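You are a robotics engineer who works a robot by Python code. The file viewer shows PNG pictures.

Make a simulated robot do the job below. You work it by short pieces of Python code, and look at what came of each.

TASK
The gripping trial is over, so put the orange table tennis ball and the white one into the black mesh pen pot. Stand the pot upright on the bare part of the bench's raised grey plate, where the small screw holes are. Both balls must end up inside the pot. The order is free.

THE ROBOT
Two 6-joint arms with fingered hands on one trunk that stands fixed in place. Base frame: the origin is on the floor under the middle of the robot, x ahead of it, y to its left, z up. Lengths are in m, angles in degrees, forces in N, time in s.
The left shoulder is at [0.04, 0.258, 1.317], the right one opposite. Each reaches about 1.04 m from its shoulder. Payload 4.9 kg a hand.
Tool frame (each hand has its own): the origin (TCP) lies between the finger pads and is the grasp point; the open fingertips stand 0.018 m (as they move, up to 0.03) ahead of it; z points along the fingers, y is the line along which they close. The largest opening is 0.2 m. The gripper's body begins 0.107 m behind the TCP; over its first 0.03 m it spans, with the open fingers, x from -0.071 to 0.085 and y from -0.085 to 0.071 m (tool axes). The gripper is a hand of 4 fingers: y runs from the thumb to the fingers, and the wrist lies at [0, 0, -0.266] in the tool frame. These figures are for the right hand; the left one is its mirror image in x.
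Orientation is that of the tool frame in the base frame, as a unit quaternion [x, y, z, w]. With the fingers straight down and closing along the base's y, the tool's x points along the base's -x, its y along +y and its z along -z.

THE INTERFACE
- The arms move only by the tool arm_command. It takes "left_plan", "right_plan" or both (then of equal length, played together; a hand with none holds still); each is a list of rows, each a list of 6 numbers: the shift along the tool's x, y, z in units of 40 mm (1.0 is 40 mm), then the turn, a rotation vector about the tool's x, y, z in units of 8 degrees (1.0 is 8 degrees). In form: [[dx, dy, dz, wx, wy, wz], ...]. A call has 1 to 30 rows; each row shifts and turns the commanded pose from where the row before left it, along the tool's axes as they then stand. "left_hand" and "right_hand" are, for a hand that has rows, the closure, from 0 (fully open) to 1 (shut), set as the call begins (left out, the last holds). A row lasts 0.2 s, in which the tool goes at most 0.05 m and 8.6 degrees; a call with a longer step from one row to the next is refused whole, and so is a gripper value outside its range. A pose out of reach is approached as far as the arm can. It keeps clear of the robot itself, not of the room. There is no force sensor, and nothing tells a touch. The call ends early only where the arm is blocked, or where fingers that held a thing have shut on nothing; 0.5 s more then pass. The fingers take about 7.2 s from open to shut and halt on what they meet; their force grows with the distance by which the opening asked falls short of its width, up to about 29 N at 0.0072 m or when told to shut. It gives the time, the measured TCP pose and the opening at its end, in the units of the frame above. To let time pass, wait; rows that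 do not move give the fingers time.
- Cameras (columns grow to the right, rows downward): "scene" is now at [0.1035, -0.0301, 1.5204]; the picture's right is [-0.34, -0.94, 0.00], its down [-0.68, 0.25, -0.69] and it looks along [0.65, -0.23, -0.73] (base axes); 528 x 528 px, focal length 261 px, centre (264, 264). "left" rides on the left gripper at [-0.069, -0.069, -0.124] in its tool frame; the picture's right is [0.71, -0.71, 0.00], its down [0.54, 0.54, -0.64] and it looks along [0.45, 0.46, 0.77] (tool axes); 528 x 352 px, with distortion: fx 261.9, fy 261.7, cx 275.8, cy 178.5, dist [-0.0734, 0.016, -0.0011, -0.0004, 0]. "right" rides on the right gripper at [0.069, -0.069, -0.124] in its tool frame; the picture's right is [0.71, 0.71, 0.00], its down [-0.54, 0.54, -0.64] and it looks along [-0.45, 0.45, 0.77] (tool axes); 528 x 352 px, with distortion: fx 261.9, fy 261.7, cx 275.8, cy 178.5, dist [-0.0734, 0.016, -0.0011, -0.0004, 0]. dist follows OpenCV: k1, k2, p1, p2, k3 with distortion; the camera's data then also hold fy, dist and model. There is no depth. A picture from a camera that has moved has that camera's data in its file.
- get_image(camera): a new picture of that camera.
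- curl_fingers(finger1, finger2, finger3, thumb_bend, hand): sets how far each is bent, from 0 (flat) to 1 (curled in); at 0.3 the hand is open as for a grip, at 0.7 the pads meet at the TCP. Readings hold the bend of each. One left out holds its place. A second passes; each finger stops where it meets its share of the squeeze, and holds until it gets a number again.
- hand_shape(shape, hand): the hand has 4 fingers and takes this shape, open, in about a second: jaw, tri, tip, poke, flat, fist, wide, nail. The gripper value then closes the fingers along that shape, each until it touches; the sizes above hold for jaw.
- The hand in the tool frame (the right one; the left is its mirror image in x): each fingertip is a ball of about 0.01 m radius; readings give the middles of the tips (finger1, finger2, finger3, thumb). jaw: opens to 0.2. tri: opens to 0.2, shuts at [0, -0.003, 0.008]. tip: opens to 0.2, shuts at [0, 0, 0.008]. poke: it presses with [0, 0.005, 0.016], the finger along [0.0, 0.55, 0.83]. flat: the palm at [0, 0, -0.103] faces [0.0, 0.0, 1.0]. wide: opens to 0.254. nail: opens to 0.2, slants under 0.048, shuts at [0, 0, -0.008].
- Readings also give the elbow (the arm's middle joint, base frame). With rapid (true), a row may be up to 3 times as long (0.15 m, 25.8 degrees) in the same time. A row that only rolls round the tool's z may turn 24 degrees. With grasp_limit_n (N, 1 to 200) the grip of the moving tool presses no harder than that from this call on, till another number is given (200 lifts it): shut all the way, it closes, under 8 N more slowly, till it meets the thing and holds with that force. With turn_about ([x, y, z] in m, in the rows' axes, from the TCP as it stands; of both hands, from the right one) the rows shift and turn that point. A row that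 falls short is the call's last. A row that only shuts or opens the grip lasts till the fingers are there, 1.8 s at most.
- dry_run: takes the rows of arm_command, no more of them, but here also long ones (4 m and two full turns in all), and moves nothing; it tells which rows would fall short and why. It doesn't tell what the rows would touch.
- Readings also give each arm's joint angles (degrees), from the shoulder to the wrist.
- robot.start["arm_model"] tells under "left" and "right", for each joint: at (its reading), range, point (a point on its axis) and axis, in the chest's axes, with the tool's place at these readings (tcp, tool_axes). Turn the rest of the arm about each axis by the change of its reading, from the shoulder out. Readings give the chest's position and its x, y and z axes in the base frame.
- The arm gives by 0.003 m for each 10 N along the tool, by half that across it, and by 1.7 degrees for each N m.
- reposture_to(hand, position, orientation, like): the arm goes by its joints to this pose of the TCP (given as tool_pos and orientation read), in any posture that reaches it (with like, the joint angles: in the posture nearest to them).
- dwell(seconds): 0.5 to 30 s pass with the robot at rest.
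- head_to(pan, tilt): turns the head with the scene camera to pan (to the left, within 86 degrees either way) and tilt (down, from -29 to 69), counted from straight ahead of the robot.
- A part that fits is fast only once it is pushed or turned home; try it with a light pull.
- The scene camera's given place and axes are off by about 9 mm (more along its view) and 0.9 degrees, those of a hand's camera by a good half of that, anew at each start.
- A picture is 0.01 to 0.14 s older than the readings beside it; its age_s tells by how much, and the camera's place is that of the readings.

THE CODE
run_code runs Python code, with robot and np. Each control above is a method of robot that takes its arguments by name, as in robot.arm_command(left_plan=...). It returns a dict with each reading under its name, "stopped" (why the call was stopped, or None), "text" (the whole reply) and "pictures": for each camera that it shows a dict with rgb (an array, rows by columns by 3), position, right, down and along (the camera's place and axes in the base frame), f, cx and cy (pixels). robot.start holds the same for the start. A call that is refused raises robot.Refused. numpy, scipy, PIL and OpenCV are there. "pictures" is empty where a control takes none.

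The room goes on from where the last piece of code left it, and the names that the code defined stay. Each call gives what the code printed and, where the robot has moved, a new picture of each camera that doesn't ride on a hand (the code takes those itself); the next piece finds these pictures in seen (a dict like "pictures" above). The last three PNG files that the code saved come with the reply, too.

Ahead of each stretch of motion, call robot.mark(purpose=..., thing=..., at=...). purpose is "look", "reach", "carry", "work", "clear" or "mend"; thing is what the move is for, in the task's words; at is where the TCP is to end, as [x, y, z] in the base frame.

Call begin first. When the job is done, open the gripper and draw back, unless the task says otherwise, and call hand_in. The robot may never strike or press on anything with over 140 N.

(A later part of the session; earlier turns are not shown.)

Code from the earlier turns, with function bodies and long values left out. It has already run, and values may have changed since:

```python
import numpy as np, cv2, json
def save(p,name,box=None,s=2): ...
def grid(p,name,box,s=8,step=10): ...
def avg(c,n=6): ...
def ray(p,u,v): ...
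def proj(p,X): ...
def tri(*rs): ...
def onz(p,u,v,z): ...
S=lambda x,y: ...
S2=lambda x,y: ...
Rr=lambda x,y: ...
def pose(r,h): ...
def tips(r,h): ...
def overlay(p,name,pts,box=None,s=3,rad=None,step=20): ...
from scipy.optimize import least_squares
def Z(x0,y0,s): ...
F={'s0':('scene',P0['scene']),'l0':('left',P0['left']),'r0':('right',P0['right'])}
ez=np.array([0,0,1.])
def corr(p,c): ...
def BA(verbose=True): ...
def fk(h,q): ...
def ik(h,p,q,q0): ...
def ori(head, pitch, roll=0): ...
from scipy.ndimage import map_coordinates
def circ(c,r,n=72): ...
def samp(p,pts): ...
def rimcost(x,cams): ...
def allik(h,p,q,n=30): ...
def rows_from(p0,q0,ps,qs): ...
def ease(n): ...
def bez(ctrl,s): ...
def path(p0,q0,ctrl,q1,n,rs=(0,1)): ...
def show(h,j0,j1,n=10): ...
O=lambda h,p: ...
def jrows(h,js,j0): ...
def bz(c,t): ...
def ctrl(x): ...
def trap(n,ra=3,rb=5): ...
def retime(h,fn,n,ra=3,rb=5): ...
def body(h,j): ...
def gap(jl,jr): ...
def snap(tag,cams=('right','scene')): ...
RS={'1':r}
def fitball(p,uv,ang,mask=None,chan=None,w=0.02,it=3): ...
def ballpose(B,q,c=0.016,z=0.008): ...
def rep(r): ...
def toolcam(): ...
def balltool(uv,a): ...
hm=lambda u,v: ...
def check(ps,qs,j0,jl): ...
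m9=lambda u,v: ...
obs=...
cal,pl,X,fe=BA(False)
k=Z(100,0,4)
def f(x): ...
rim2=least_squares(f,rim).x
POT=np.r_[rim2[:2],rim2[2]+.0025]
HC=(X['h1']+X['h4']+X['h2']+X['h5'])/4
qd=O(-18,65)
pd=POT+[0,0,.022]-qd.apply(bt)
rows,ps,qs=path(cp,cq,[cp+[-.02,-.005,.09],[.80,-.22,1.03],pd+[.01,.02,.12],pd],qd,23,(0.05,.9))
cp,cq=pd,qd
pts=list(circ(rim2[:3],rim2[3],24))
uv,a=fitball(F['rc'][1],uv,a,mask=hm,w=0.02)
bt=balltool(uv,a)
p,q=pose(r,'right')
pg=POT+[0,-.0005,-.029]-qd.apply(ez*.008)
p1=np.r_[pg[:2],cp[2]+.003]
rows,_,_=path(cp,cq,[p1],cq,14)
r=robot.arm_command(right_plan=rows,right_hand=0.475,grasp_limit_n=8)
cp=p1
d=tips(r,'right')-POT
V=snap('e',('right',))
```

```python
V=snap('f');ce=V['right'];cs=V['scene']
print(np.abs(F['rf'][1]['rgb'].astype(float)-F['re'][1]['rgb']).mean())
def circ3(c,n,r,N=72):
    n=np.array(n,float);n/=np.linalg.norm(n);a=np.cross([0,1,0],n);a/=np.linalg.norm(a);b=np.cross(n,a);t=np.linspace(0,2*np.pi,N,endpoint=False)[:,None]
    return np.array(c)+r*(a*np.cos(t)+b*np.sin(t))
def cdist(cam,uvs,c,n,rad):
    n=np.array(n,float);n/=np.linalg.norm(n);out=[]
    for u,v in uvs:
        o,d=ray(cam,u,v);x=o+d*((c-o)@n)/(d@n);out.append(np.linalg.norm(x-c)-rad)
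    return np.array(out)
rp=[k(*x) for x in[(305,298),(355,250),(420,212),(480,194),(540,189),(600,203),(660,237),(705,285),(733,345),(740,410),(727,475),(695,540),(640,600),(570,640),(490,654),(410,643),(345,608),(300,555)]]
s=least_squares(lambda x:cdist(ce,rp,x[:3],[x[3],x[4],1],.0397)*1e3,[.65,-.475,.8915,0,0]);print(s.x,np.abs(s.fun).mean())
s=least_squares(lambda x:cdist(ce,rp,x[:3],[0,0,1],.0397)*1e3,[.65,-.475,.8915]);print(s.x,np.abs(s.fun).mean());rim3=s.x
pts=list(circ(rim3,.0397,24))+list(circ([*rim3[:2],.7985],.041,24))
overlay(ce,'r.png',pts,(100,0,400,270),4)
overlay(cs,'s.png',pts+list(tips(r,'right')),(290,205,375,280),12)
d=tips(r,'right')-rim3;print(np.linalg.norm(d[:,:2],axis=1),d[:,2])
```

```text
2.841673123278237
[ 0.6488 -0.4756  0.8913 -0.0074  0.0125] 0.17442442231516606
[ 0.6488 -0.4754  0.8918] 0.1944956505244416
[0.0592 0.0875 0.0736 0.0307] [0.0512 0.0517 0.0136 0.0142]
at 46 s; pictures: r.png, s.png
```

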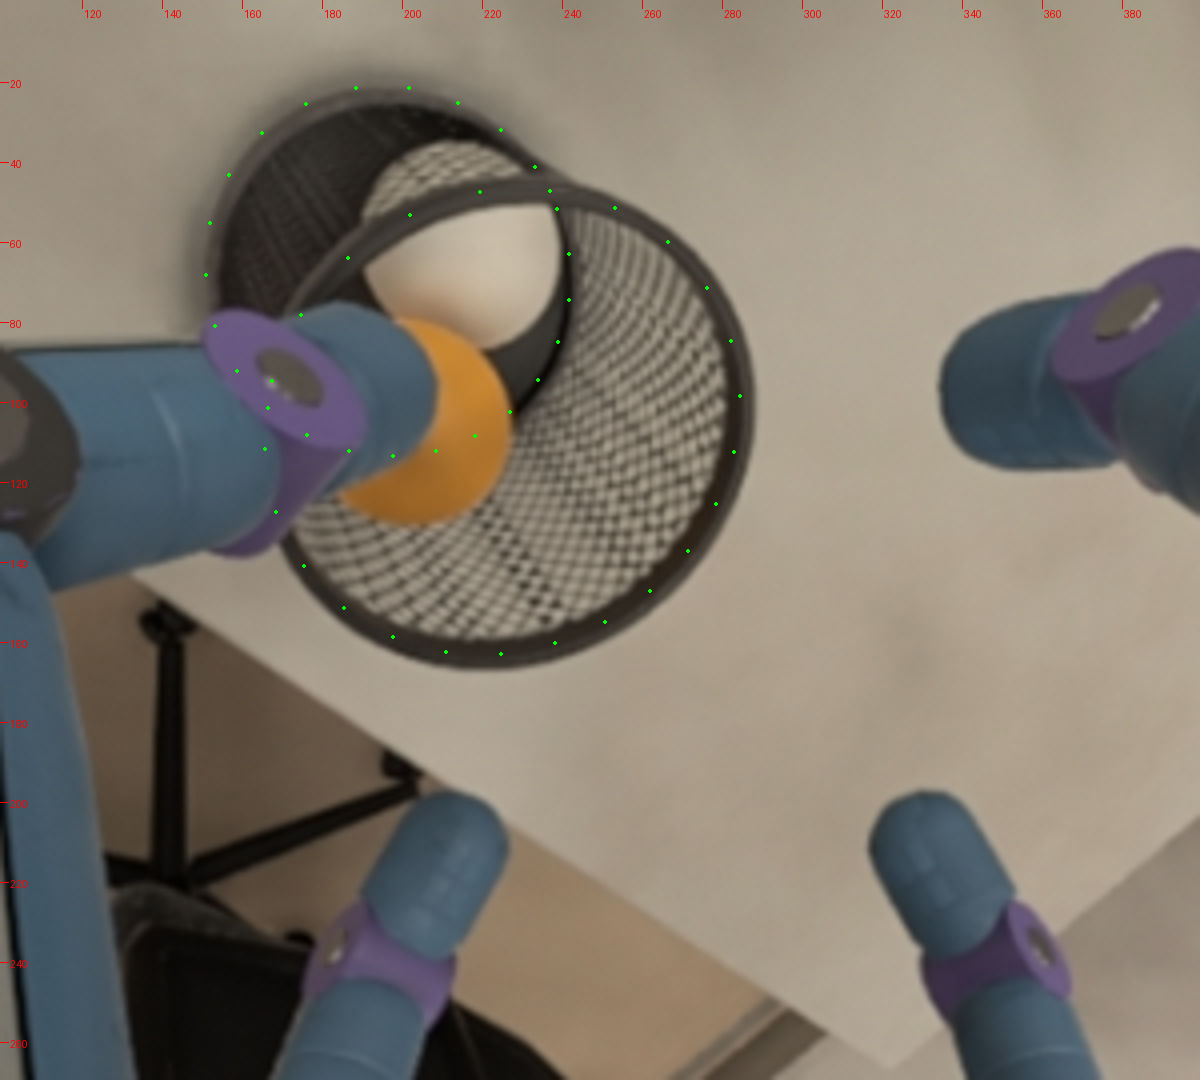

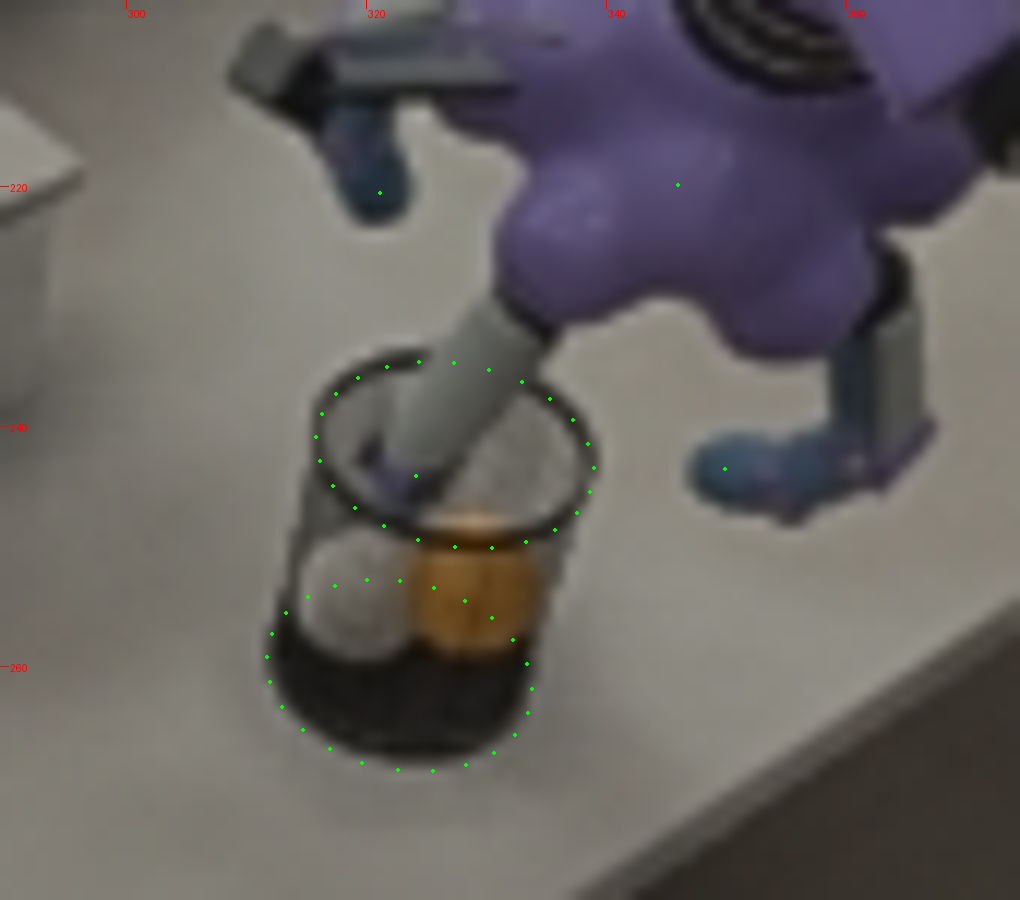

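```python
POT=np.r_[rim3[:2],.894]
pg=POT+[-.0005,0,-.029]-qd.apply(ez*.008)
robot.mark(purpose='mend',thing='black mesh pen pot',at=[float(v) for v in pg])
p1=np.r_[pg[:2],cp[2]+.004]
rows,ps,_=path(cp,cq,[cp+[0,0,.02],p1+[0,0,.012],p1],cq,6);print(ps-cp)
r=robot.arm_command(right_plan=rows);cp=p1;rep(r)
d=tips(r,'right')-POT;print(np.linalg.norm(d[:,:2],axis=1),d[:,2])
V=snap('g');overlay(V['right'],'r.png',pts,(100,0,400,270),4)
overlay(V['scene'],'s.png',pts+list(tips(r,'right')),(290,205,375,280),10)
```

```text
max step 0.010424445276210463 0.0
[[-0.      0.0002  0.0028]
 [-0.0008  0.0033  0.0097]
 [-0.003   0.0125  0.0139]
 [-0.0053  0.0225  0.012 ]
 [-0.0066  0.0277  0.0068]
 [-0.0067  0.0283  0.004 ]]
None
47.8
tool_pos: [0.6456, -0.4738, 0.9361]
orientation: [0.949, 0.228, 0.186, 0.113]
width: 0.1059
bend: [0.49, 0.49, 0.49, 0.49]
fingertips: [[0.0621, 0.0, 0.0087], [0.0002, 0.0612, 0.0078], [-0.0634, 0.0, 0.0084], [-0.0006, -0.0622, 0.0081]]
joint angles: [18.0, 32.4, 0.0, 99.4, 61.9, -113.0, 103.3]
err [0.0005 0.0006 0.0002] [ 0.0417 -0.1616  0.0387]
[0.0597 0.0578 0.06   0.0598] [0.0529 0.0534 0.0154 0.016 ]
at 48 s; pictures: scene, r.png, s.png
```

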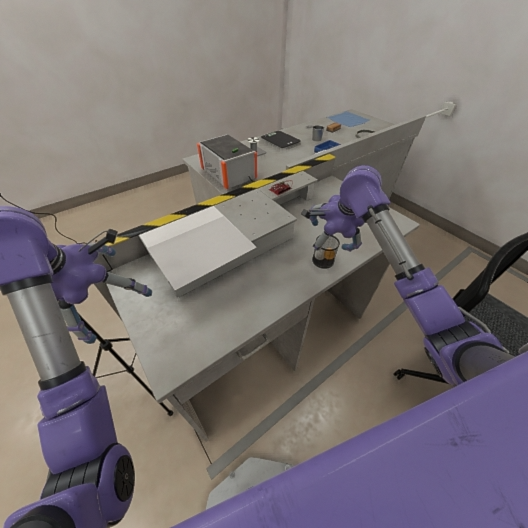

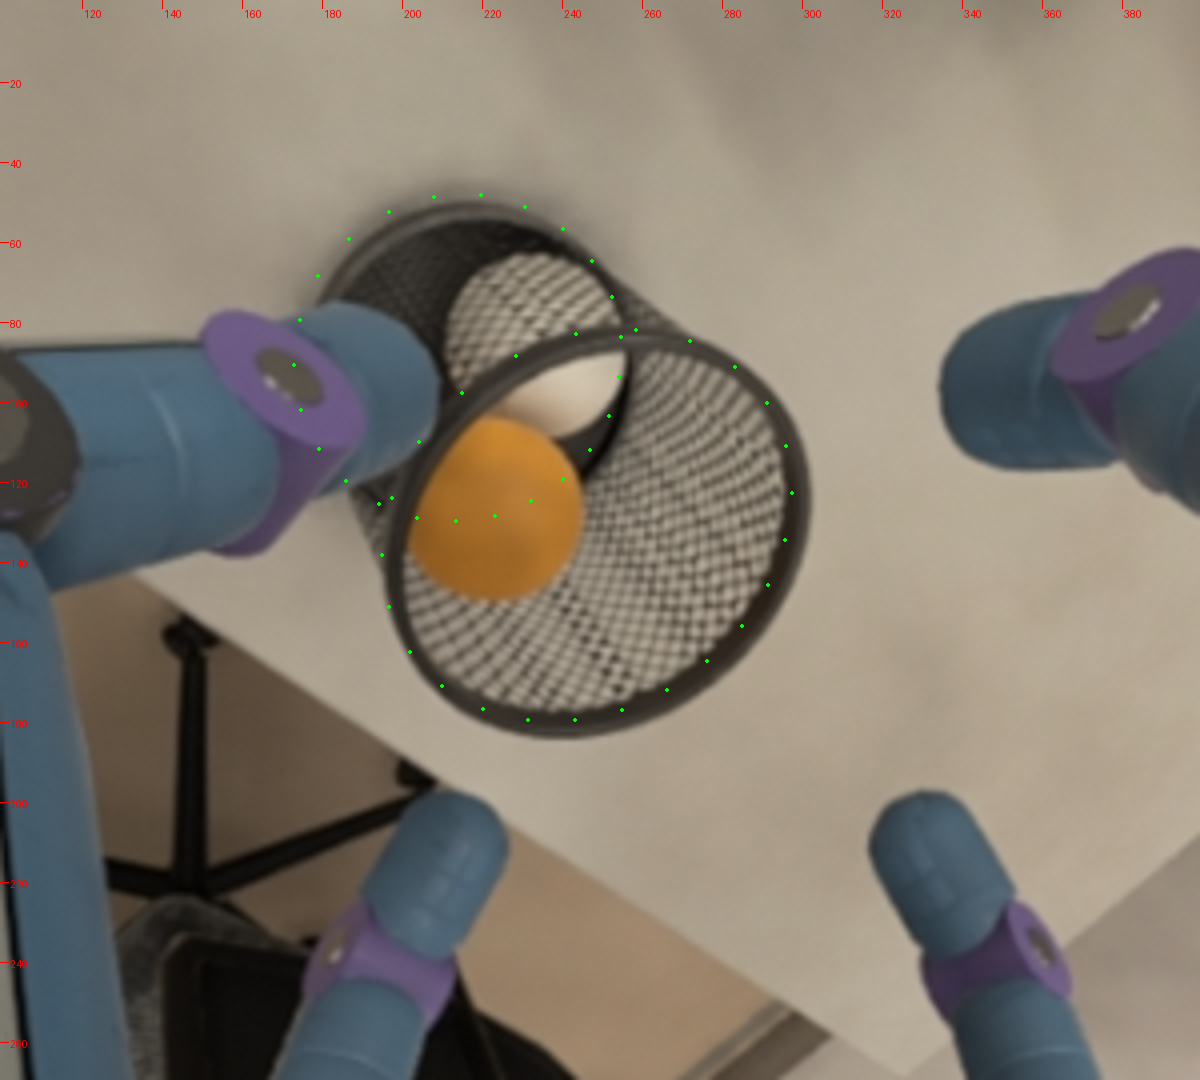

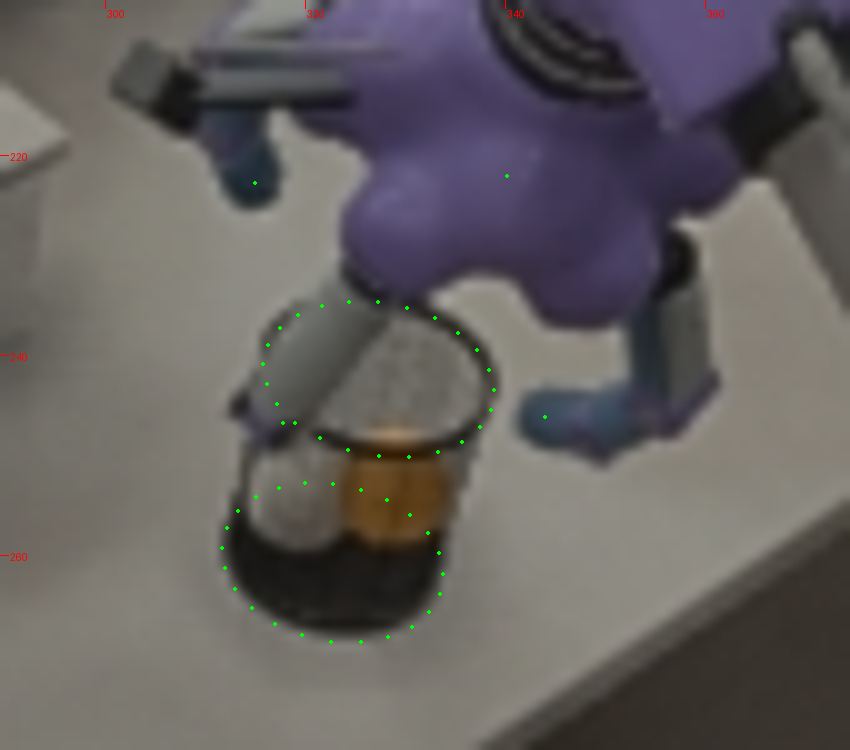

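```python
pg=pg+[0.0003,-.0008,0]
robot.mark(purpose='reach',thing='black mesh pen pot',at=[float(v) for v in pg])
rows,ps,_=path(cp,cq,[pg],cq,7)
r=robot.arm_command(right_plan=rows);cp=pg;rep(r)
d=tips(r,'right')-POT;print(np.linalg.norm(d[:,:2],axis=1),d[:,2])
V=snap('h');RS['h']=r;overlay(V['right'],'r.png',pts,(100,30,400,300),4)
overlay(V['scene'],'s.png',pts+list(tips(r,'right')),(290,205,375,280),10)
```

```text
max step 0.01417468070635309 0.0
None
49.6
tool_pos: [0.647, -0.4758, 0.8716]
orientation: [0.949, 0.229, 0.186, 0.113]
width: 0.1059
bend: [0.49, 0.49, 0.49, 0.49]
fingertips: [[0.0621, 0.0, 0.0087], [0.0002, 0.0612, 0.0078], [-0.0634, 0.0, 0.0084], [-0.0006, -0.0622, 0.0081]]
joint angles: [14.5, 29.5, 0.0, 95.1, 53.8, -102.8, 96.6]
err [ 0.0016 -0.0006 -0.0007] [ 0.0205 -0.1486  0.1475]
[0.06   0.0602 0.0599 0.0574] [-0.0116 -0.0111 -0.0491 -0.0485]
at 50 s; pictures: scene, r.png, s.png
```

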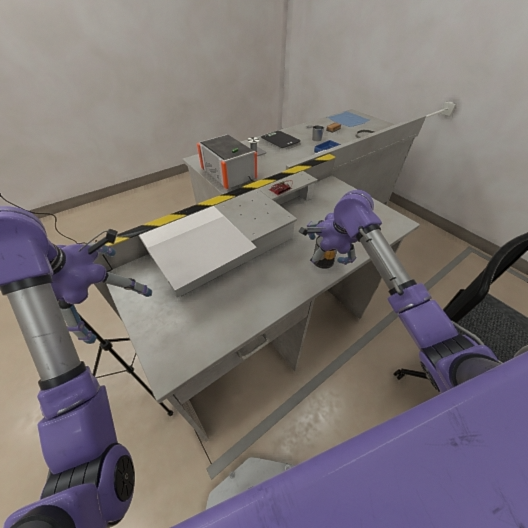

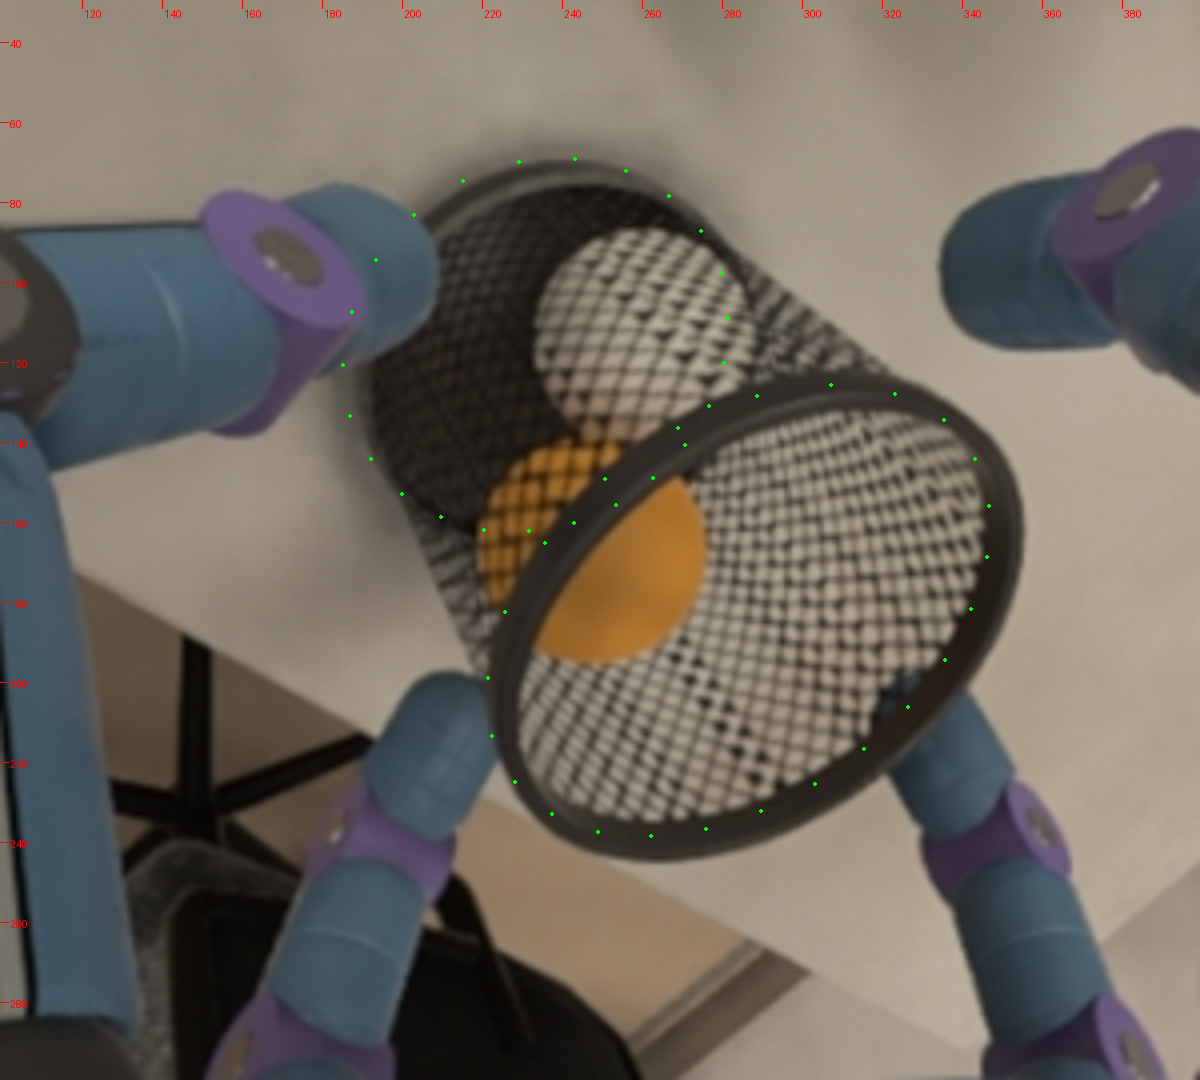

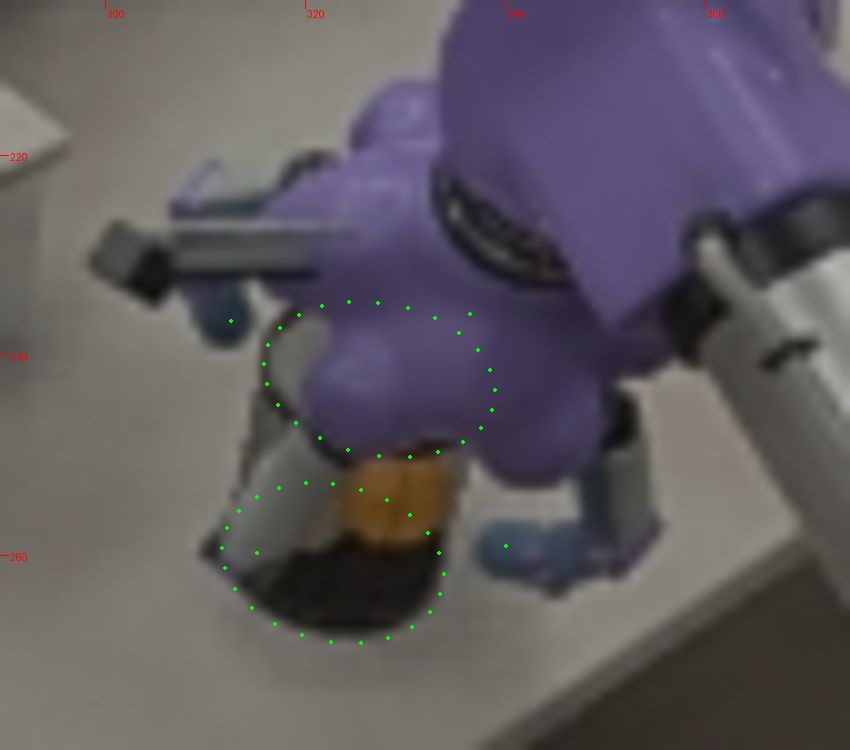

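```python
r=robot.arm_command(right_plan=[[0]*6]*3,right_hand=0.68,grasp_limit_n=8);rep(r)
d=tips(r,'right')-POT;print(np.linalg.norm(d[:,:2],axis=1),d[:,2])
V=snap('i');RS['i']=r;overlay(V['right'],'r.png',pts,(100,30,400,300),4)
overlay(V['scene'],'s.png',pts+list(tips(r,'right')),(290,205,375,280),10)
```

```text
None
51.0
tool_pos: [0.6468, -0.4761, 0.8716]
orientation: [0.949, 0.227, 0.186, 0.112]
width: 0.0802
bend: [0.54, 0.55, 0.54, 0.54]
fingertips: [[0.0487, -0.0001, 0.0083], [-0.0008, 0.0478, 0.0074], [-0.0496, -0.0001, 0.0076], [0.0001, -0.0493, 0.0076]]
joint angles: [14.5, 29.6, 0.0, 95.1, 53.9, -102.8, 96.7]
err [ 0.0014 -0.0009 -0.0007] [ 0.1717 -0.1485 -0.0489]
[0.0468 0.0476 0.0472 0.0452] [-0.0152 -0.0151 -0.0443 -0.0439]
at 51 s; pictures: scene, r.png, s.png
```

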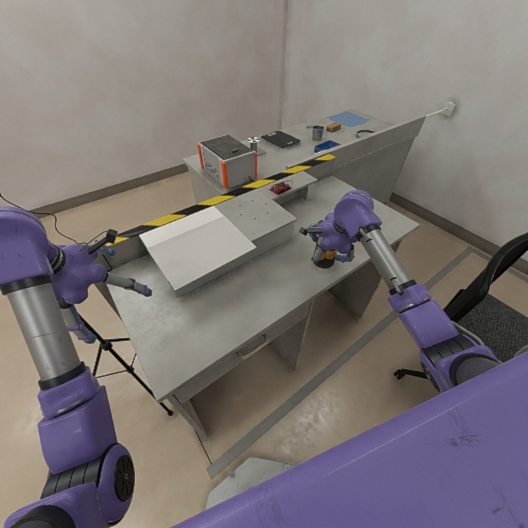

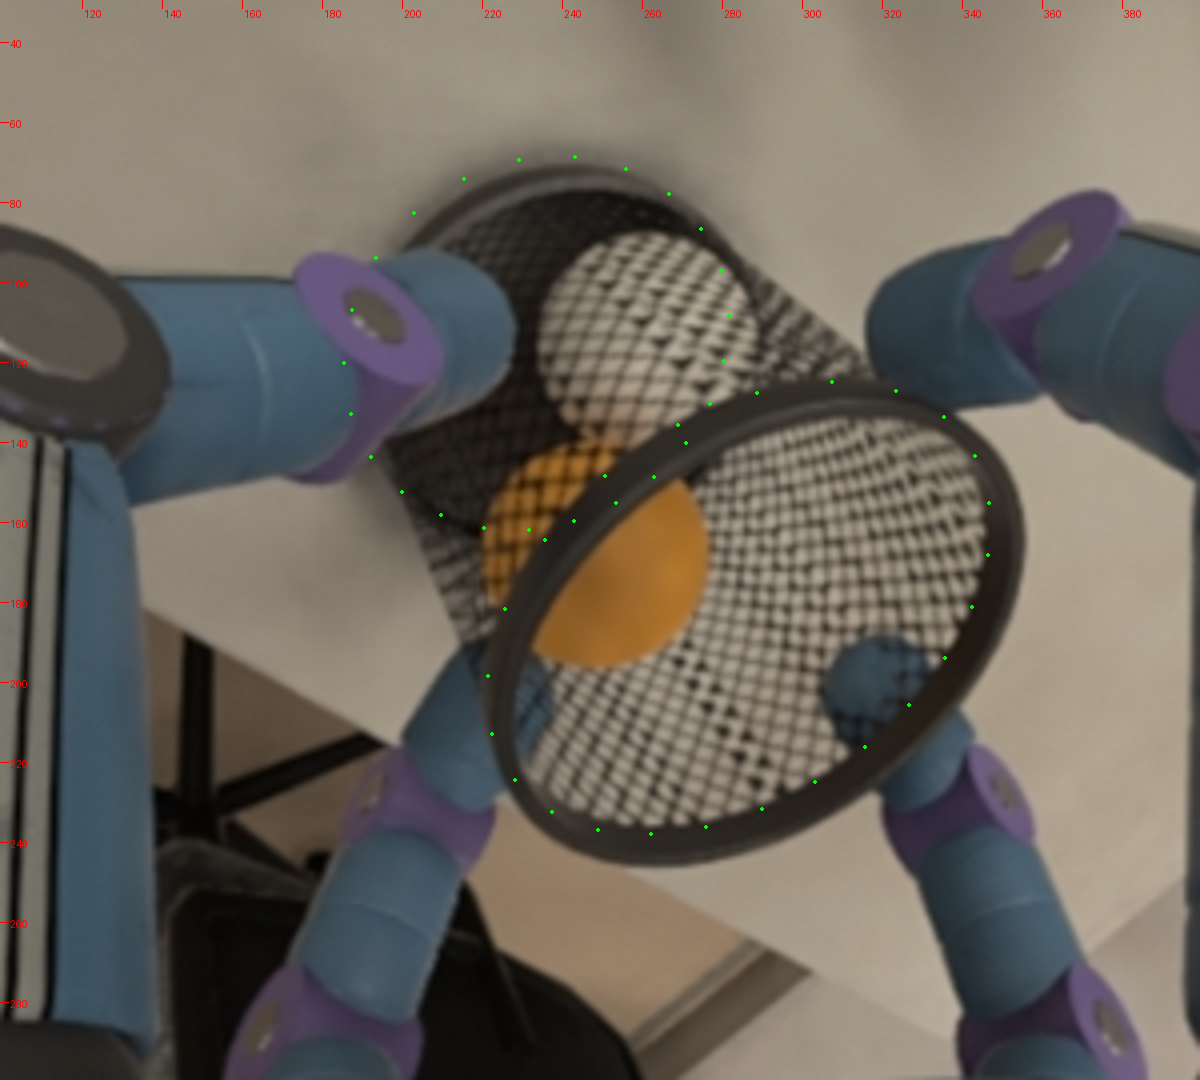

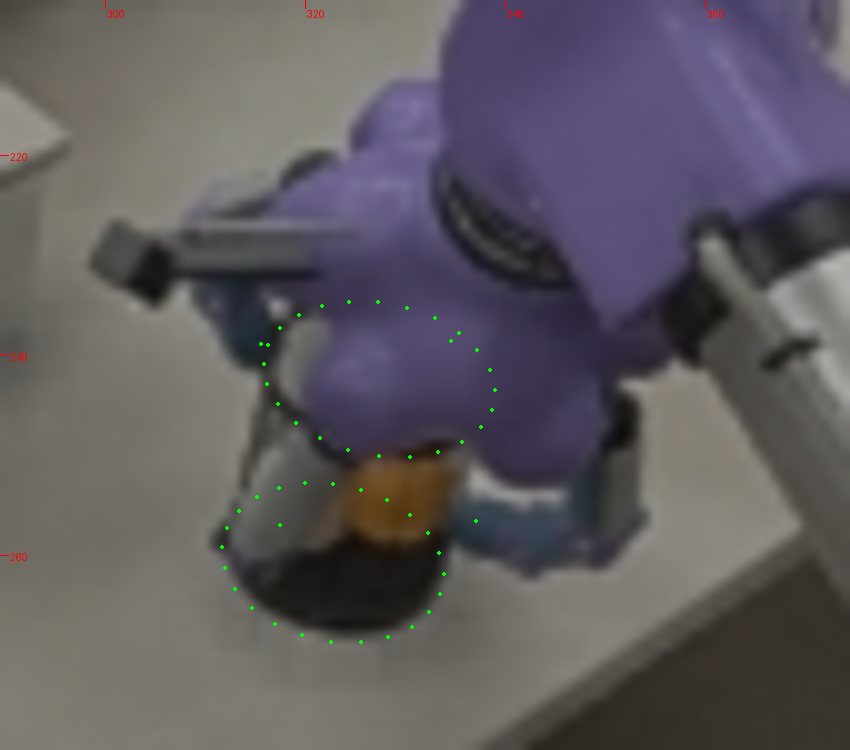

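```python
A_,B_=X['tabFL'].copy(),X['tabFR'].copy();A_[2]=B_[2]=.798
E=[]
for fr,(u0,u1) in {'rh':(121,143),'rg':(150,190),'rf':(150,190),'r7':(245,300),'r0':(120,290),'s0':(175,410)}.items():
    c=corr(F[fr][1],cal[F[fr][0]])
    if fr in('r0','s0'):c=corr(c,fe[fr])
    U=proj(c,[A_+(B_-A_)*t for t in np.linspace(0.02 if fr=='s0' else .4,.98,300)]);U=U[(U[:,0]>u0)&(U[:,0]<u1)&(U[:,1]>5)&(U[:,1]<c['rgb'].shape[0]-5)]
    dv=np.linspace(-5,5,51) if fr not in('r0','s0') else np.linspace(-1.6,2,19);img=c['rgb'].astype(float);g=0
    for u,v in U:
        pr=np.stack([map_coordinates(img[...,i],[v+dv,u+0*dv],order=1) for i in range(3)],1);g=g+np.linalg.norm(np.gradient(pr,axis=0),axis=1)
    w=np.maximum(g-.7*g.max(),0);o=(w*dv).sum()/w.sum();print(fr,len(U),o)
    E+=[ray(c,u,v+o) for u,v in U[[0,len(U)//2,-1]]]
def f(x):
    a=np.array([x[0],A_[1],x[2]]);b_=np.array([x[1],B_[1],x[2]]);out=[]
    for o,d in E:
        n=np.cross(d,b_-a);out.append((o-a)@n/np.linalg.norm(n))
    return np.array(out)*1e3
s=least_squares(f,[A_[0],B_[0],.798]);print(s.x,s.fun,pl)
```

```text
rh 9 1.5145878940856872
rg 25 1.3905677496059097
rf 24 1.988170035022138
r7 76 -0.32249581816480466
r0 157 -0.4527380597998919
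s0 280 0.42436566674646253
[0.3725 0.695  0.7979] [ 0.0556  0.0937  0.132   0.1928  0.2986  0.4057  0.6959  0.8371  0.9683 -1.1679 -1.1588 -1.1509 -0.2339 -0.1029  0.0391 -0.7168  0.0041  0.72  ] [0.8965 0.7962]
at 51 s; pictures: none, as the robot has not moved
```

```python
qp=O(-3,65);pp=np.r_[(HC+[-.002,0,0]-qp.apply(ez*.008))[:2],cp[2]+.098];p1=pp+[0,0,.008]
rows,ps,qs=path(cp,cq,[cp+[0,0,.18],p1+[-.05,-.04,.09],p1+[0,0,.05],p1],qp,20,(.15,.9))
t=robot.dry_run(right_plan=rows+rows_from(p1,qp,[pp-[0,0,.004]],[qp]))['text'];print(t)
assert check(ps,qs,r['right_joint angles'],r['left_joint angles']) and 'every row' in t
edge=(ps[:,:2]-X['plateFR'][:2])@[.962,.274]+.046;hgt=ps[:,2]-pp[2];print(np.c_[edge,hgt].round(3).tolist())
assert hgt[(edge>-.04)&(edge<.11)].min()>.025
robot.mark(purpose='carry',thing='black mesh pen pot',at=[float(v) for v in pp])
r=robot.arm_command(right_plan=rows);cp,cq=p1,qp;rep(r)
ph_,qh_=pose(RS['h'],'right');ptsT=qh_.inv().apply(np.array(pts)-ph_);p,q=pose(r,'right');ptsW=list(p+q.apply(ptsT))
V=snap('j');overlay(V['right'],'r.png',ptsW,(100,30,400,300),4)
overlay(V['scene'],'s.png',ptsW,(205,160,305,245),10)
```

```text
max step 0.034019036317982275 1.5679269490148025
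every row is in reach
right fingertips at the last pose, as now bent (base frame): [[0.948, -0.263, 0.974], [0.943, -0.331, 0.975], [0.882, -0.329, 0.945], [0.885, -0.26, 0.945]]
ik err 5.7763808101044746e-12 gap 0.30254655676366243 end [ 69.    2.6   0.   26.5  24.7 -83.7  69.8]
[[-0.118, -0.095], [-0.118, -0.087], [-0.117, -0.074], [-0.113, -0.057], [-0.106, -0.036], [-0.093, -0.014], [-0.075, 0.008], [-0.051, 0.027], [-0.023, 0.043], [0.007, 0.055], [0.039, 0.062], [0.07, 0.066], [0.1, 0.066], [0.128, 0.062], [0.151, 0.055], [0.169, 0.044], [0.18, 0.031], [0.185, 0.019], [0.186, 0.011], [0.186, 0.008]]
None
55.3
tool_pos: [0.9117, -0.2947, 0.9795]
orientation: [0.911, 0.353, 0.196, 0.089]
width: 0.0802
bend: [0.55, 0.55, 0.54, 0.54]
fingertips: [[0.0487, -0.0001, 0.0083], [-0.0008, 0.0483, 0.0068], [-0.0496, -0.0001, 0.0076], [0.0001, -0.0493, 0.0076]]
joint angles: [69.8, 2.3, 0.0, 25.0, 24.1, -83.0, 69.5]
err [0.0008 0.0014 0.0012] [-0.2454  0.1629  0.3052]
at 55 s; pictures: scene, r.png, s.png
```

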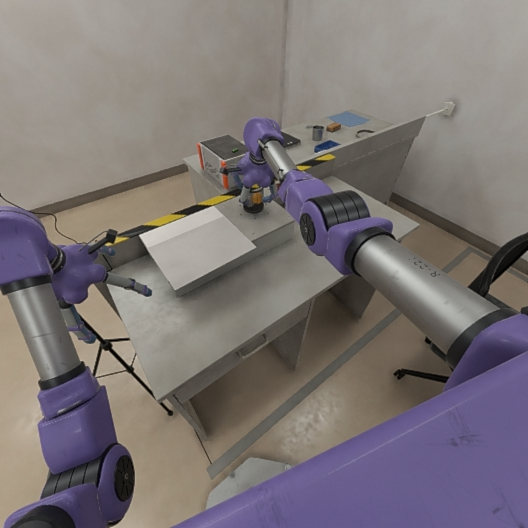

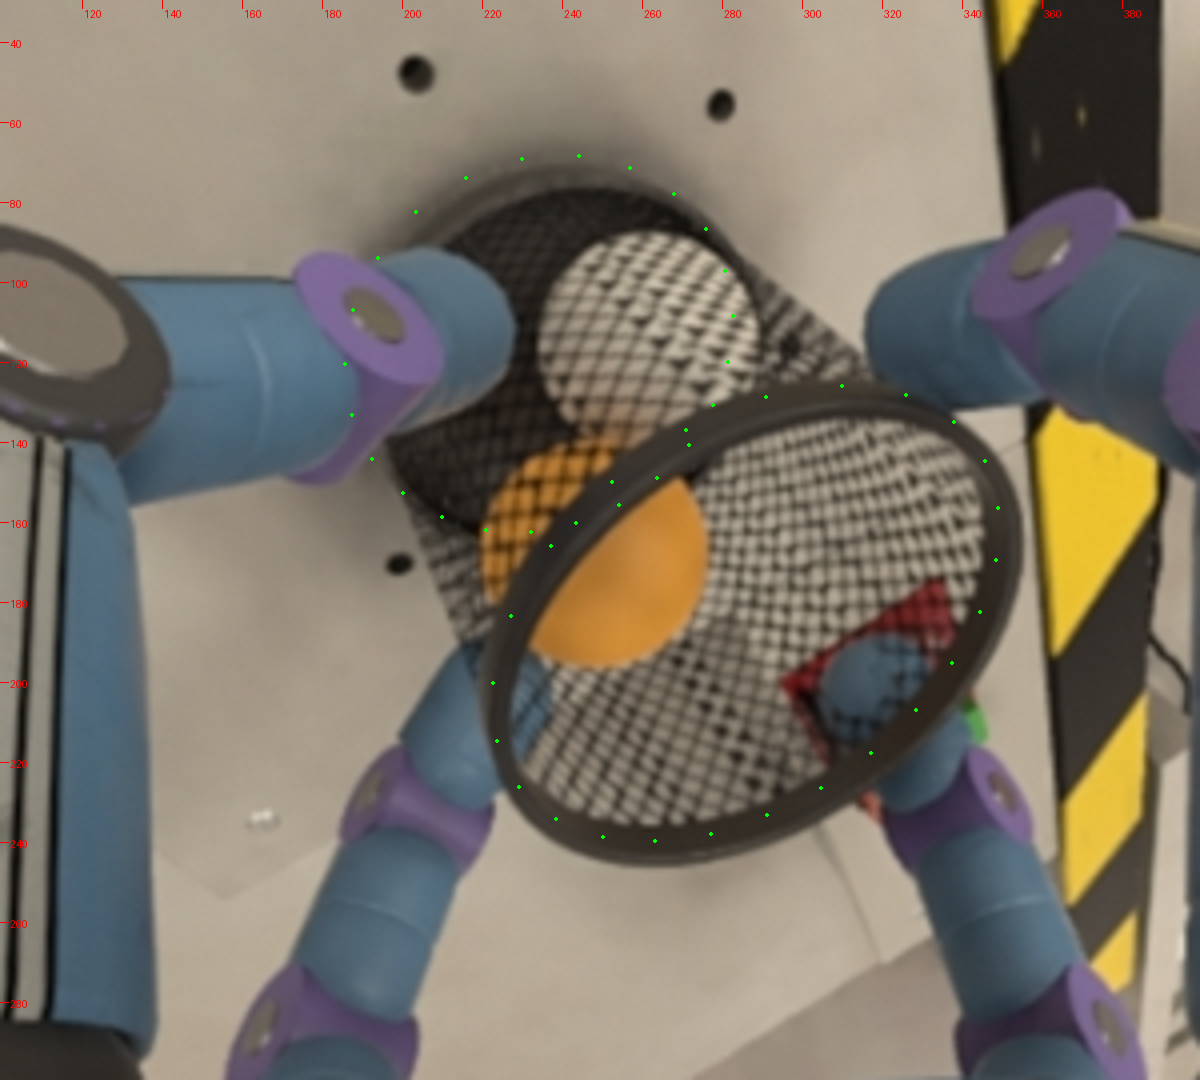

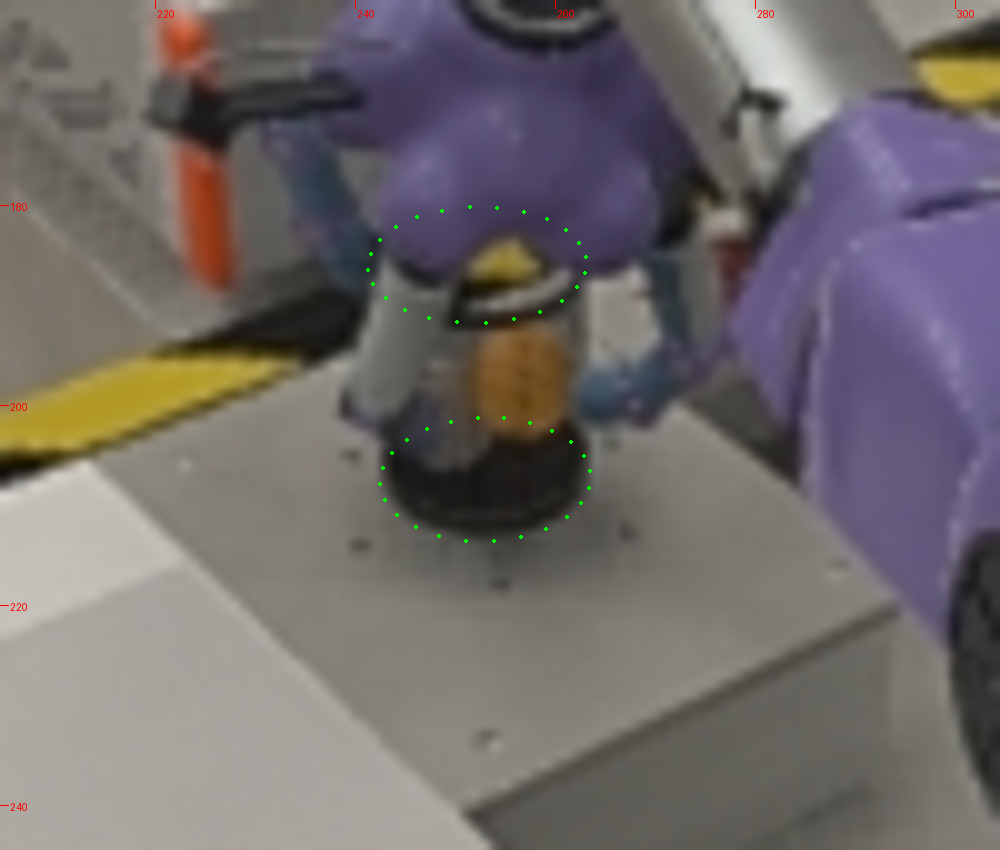

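```python
kk=Z(100,30,4)
obs+=[('rj','h5',kk(416,74),.3),('rj','h3',kk(399,564),.3),('rj','scrFR',kk(261,821),.6),('rj','plateFR',kk(224,897),.8),('rj','shelfFR',kk(884,964),.8)]
for k_ in [f for f in F if not any(o[0]==f for o in obs)]:globals().setdefault('FX',{})[k_]=F.pop(k_)
cal2,pl2,X2,fe2=BA(False)
cj_=corr(corr(F['rj'][1],cal2['right']),fe2['rj']);ci_=corr(FX['ri'][1],cal['right'])
g_=(cj_['position'][2]-pl2[0])-(ci_['position'][2]-.798);print(pl2,cal2['right'],'gap',g_)
dz=float(np.clip(g_,.008,.011))+.0005
pp=cp-[0,0,dz]
rows,_,_=path(cp,cq,[pp],cq,4)
robot.mark(purpose='carry',thing='black mesh pen pot',at=[float(v) for v in pp])
r=robot.arm_command(right_plan=rows);cp=pp;rep(r)
V=snap('k');p,q=pose(r,'right');ptsW=list(p+q.apply(ptsT));overlay(V['right'],'r.png',[X2['h5'],X2['h3']],(100,30,400,300),4)
overlay(V['scene'],'s.png',list(circ([*ptsW[24:][0][:2]-np.array([.041,0])*0,0],0,1)),(205,160,305,245),10)
```

```text
[0.8968 0.7965] [ 0.0013  0.0051 -0.0029  0.0022  0.0002 -0.0048] gap 0.006690321087062467
max step 0.003005203820042768 0.0
None
56.4
tool_pos: [0.911, -0.296, 0.9701]
orientation: [0.911, 0.352, 0.197, 0.09]
width: 0.0802
bend: [0.55, 0.55, 0.54, 0.54]
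fingertips: [[0.0487, -0.0001, 0.0083], [0.0002, 0.0481, 0.0067], [-0.0496, -0.0001, 0.0076], [0.0001, -0.0493, 0.0076]]
joint angles: [69.1, 2.4, 0.0, 25.1, 23.8, -82.1, 69.2]
err [0.0001 0.0001 0.0003] [-0.2871  0.0084  0.1883]
at 56 s; pictures: scene, r.png, s.png
```

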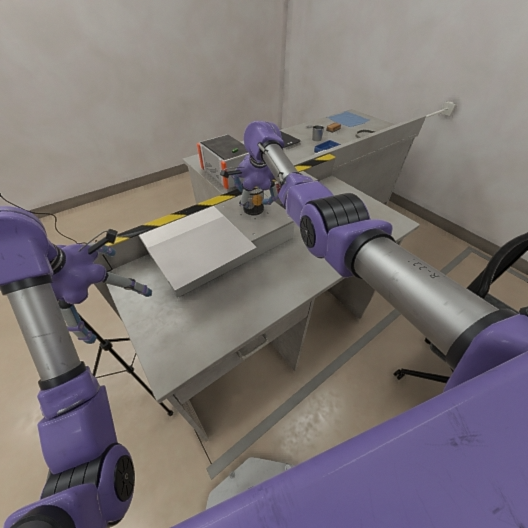

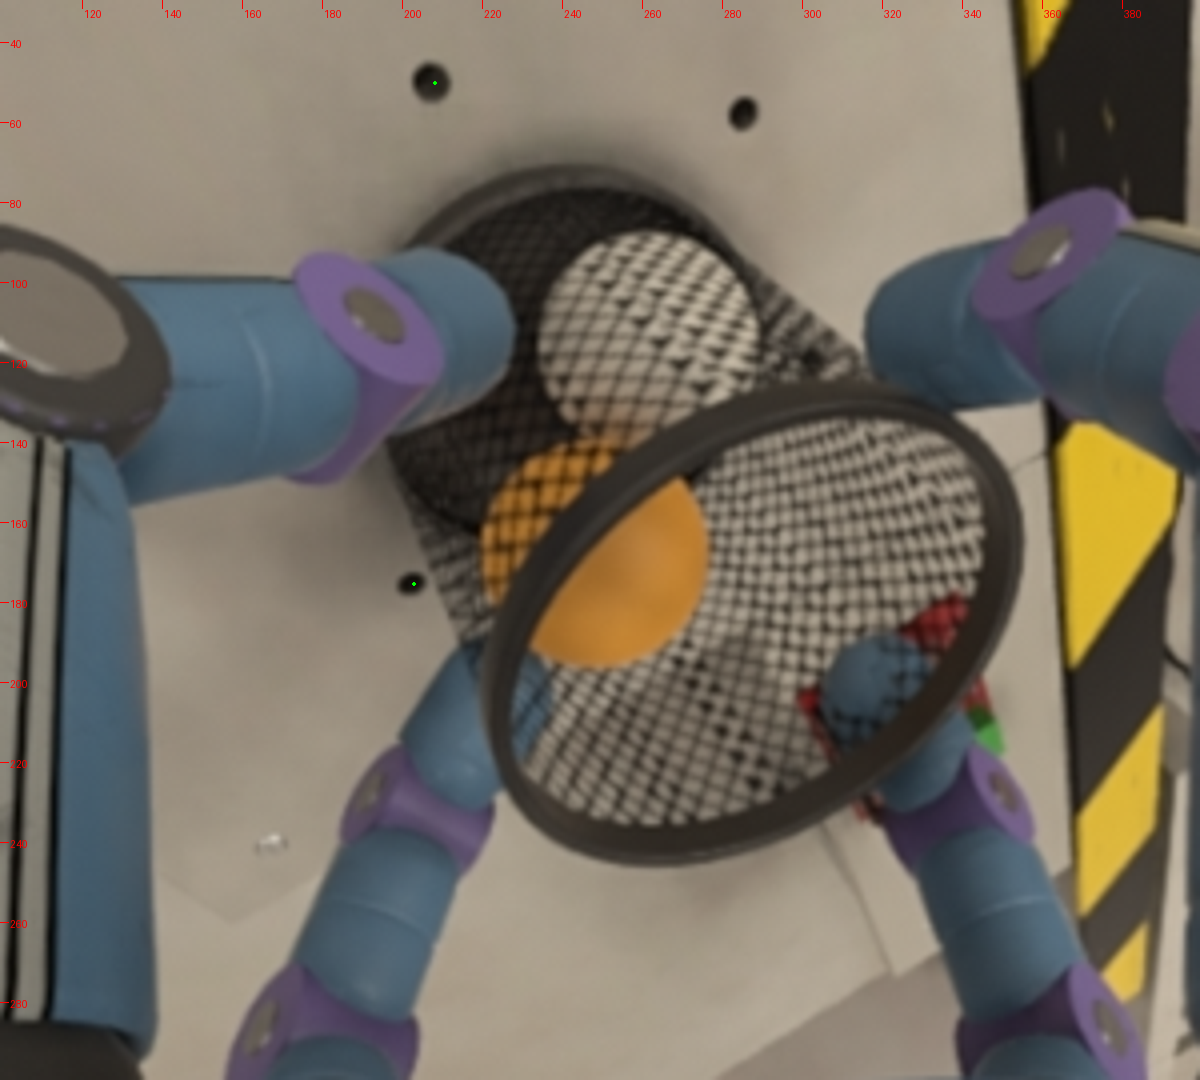

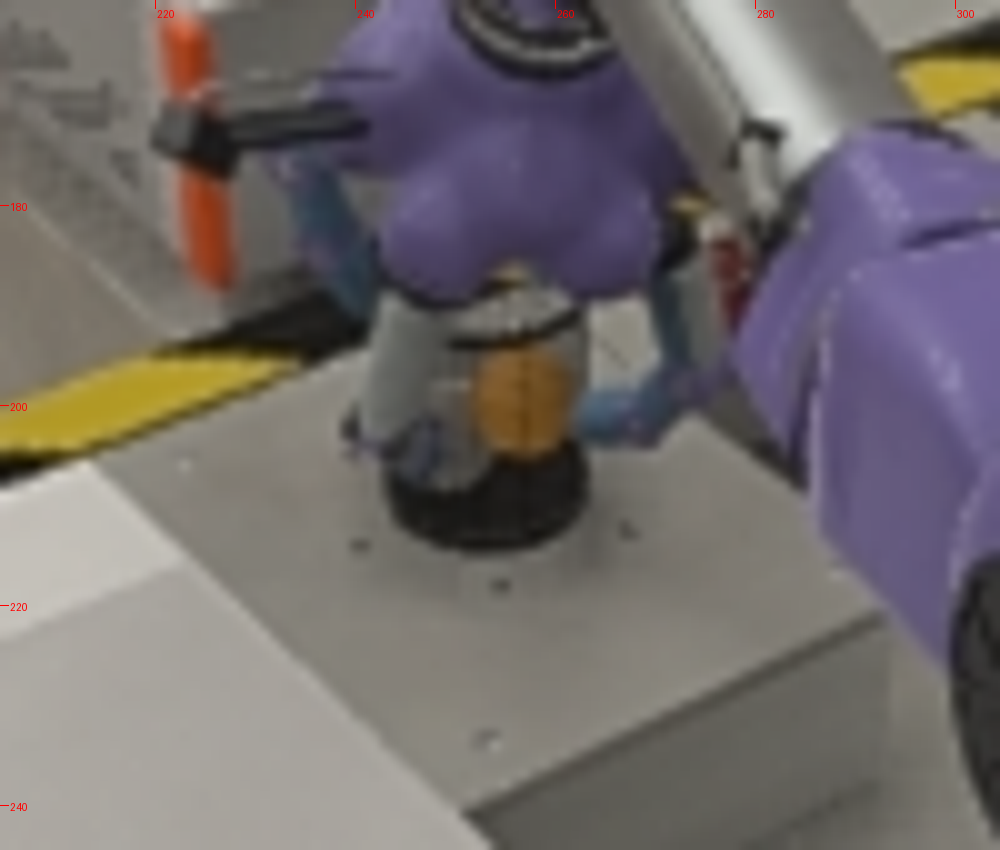

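```python
pe=np.array([0.80,-0.41,1.11])
robot.mark(purpose='clear',thing='black mesh pen pot',at=[float(v) for v in pe])
r=robot.arm_command(right_plan=[[0]*6]*3,right_hand=0.39);rep(r)
V=snap('m');overlay(V['right'],'r.png',ptsW,(100,30,400,300),4)
overlay(V['scene'],'s.png',[],(205,160,305,245),8)
pc=np.mean(ptsW[:24],0);d=tips(r,'right')-pc;print(pc,np.linalg.norm(d[:,:2],axis=1),d[:,2])
```

```text
None
58.0
tool_pos: [0.9109, -0.2958, 0.9704]
orientation: [0.911, 0.352, 0.197, 0.09]
width: 0.1217
bend: [0.46, 0.46, 0.46, 0.46]
fingertips: [[0.0704, 0.0003, 0.0079], [0.0001, 0.0703, 0.0069], [-0.0711, 0.0002, 0.0082], [0.0006, -0.0707, 0.0087]]
joint angles: [69.1, 2.4, 0.0, 25.1, 23.8, -82.2, 69.2]
err [-0.      0.0003  0.0006] [-0.2871  0.0084  0.1883]
[ 0.9127 -0.2951  0.9903] [0.0677 0.0684 0.0675 0.0655] [-0.0062 -0.0049 -0.0483 -0.049 ]
at 58 s; pictures: scene, r.png, s.png
```

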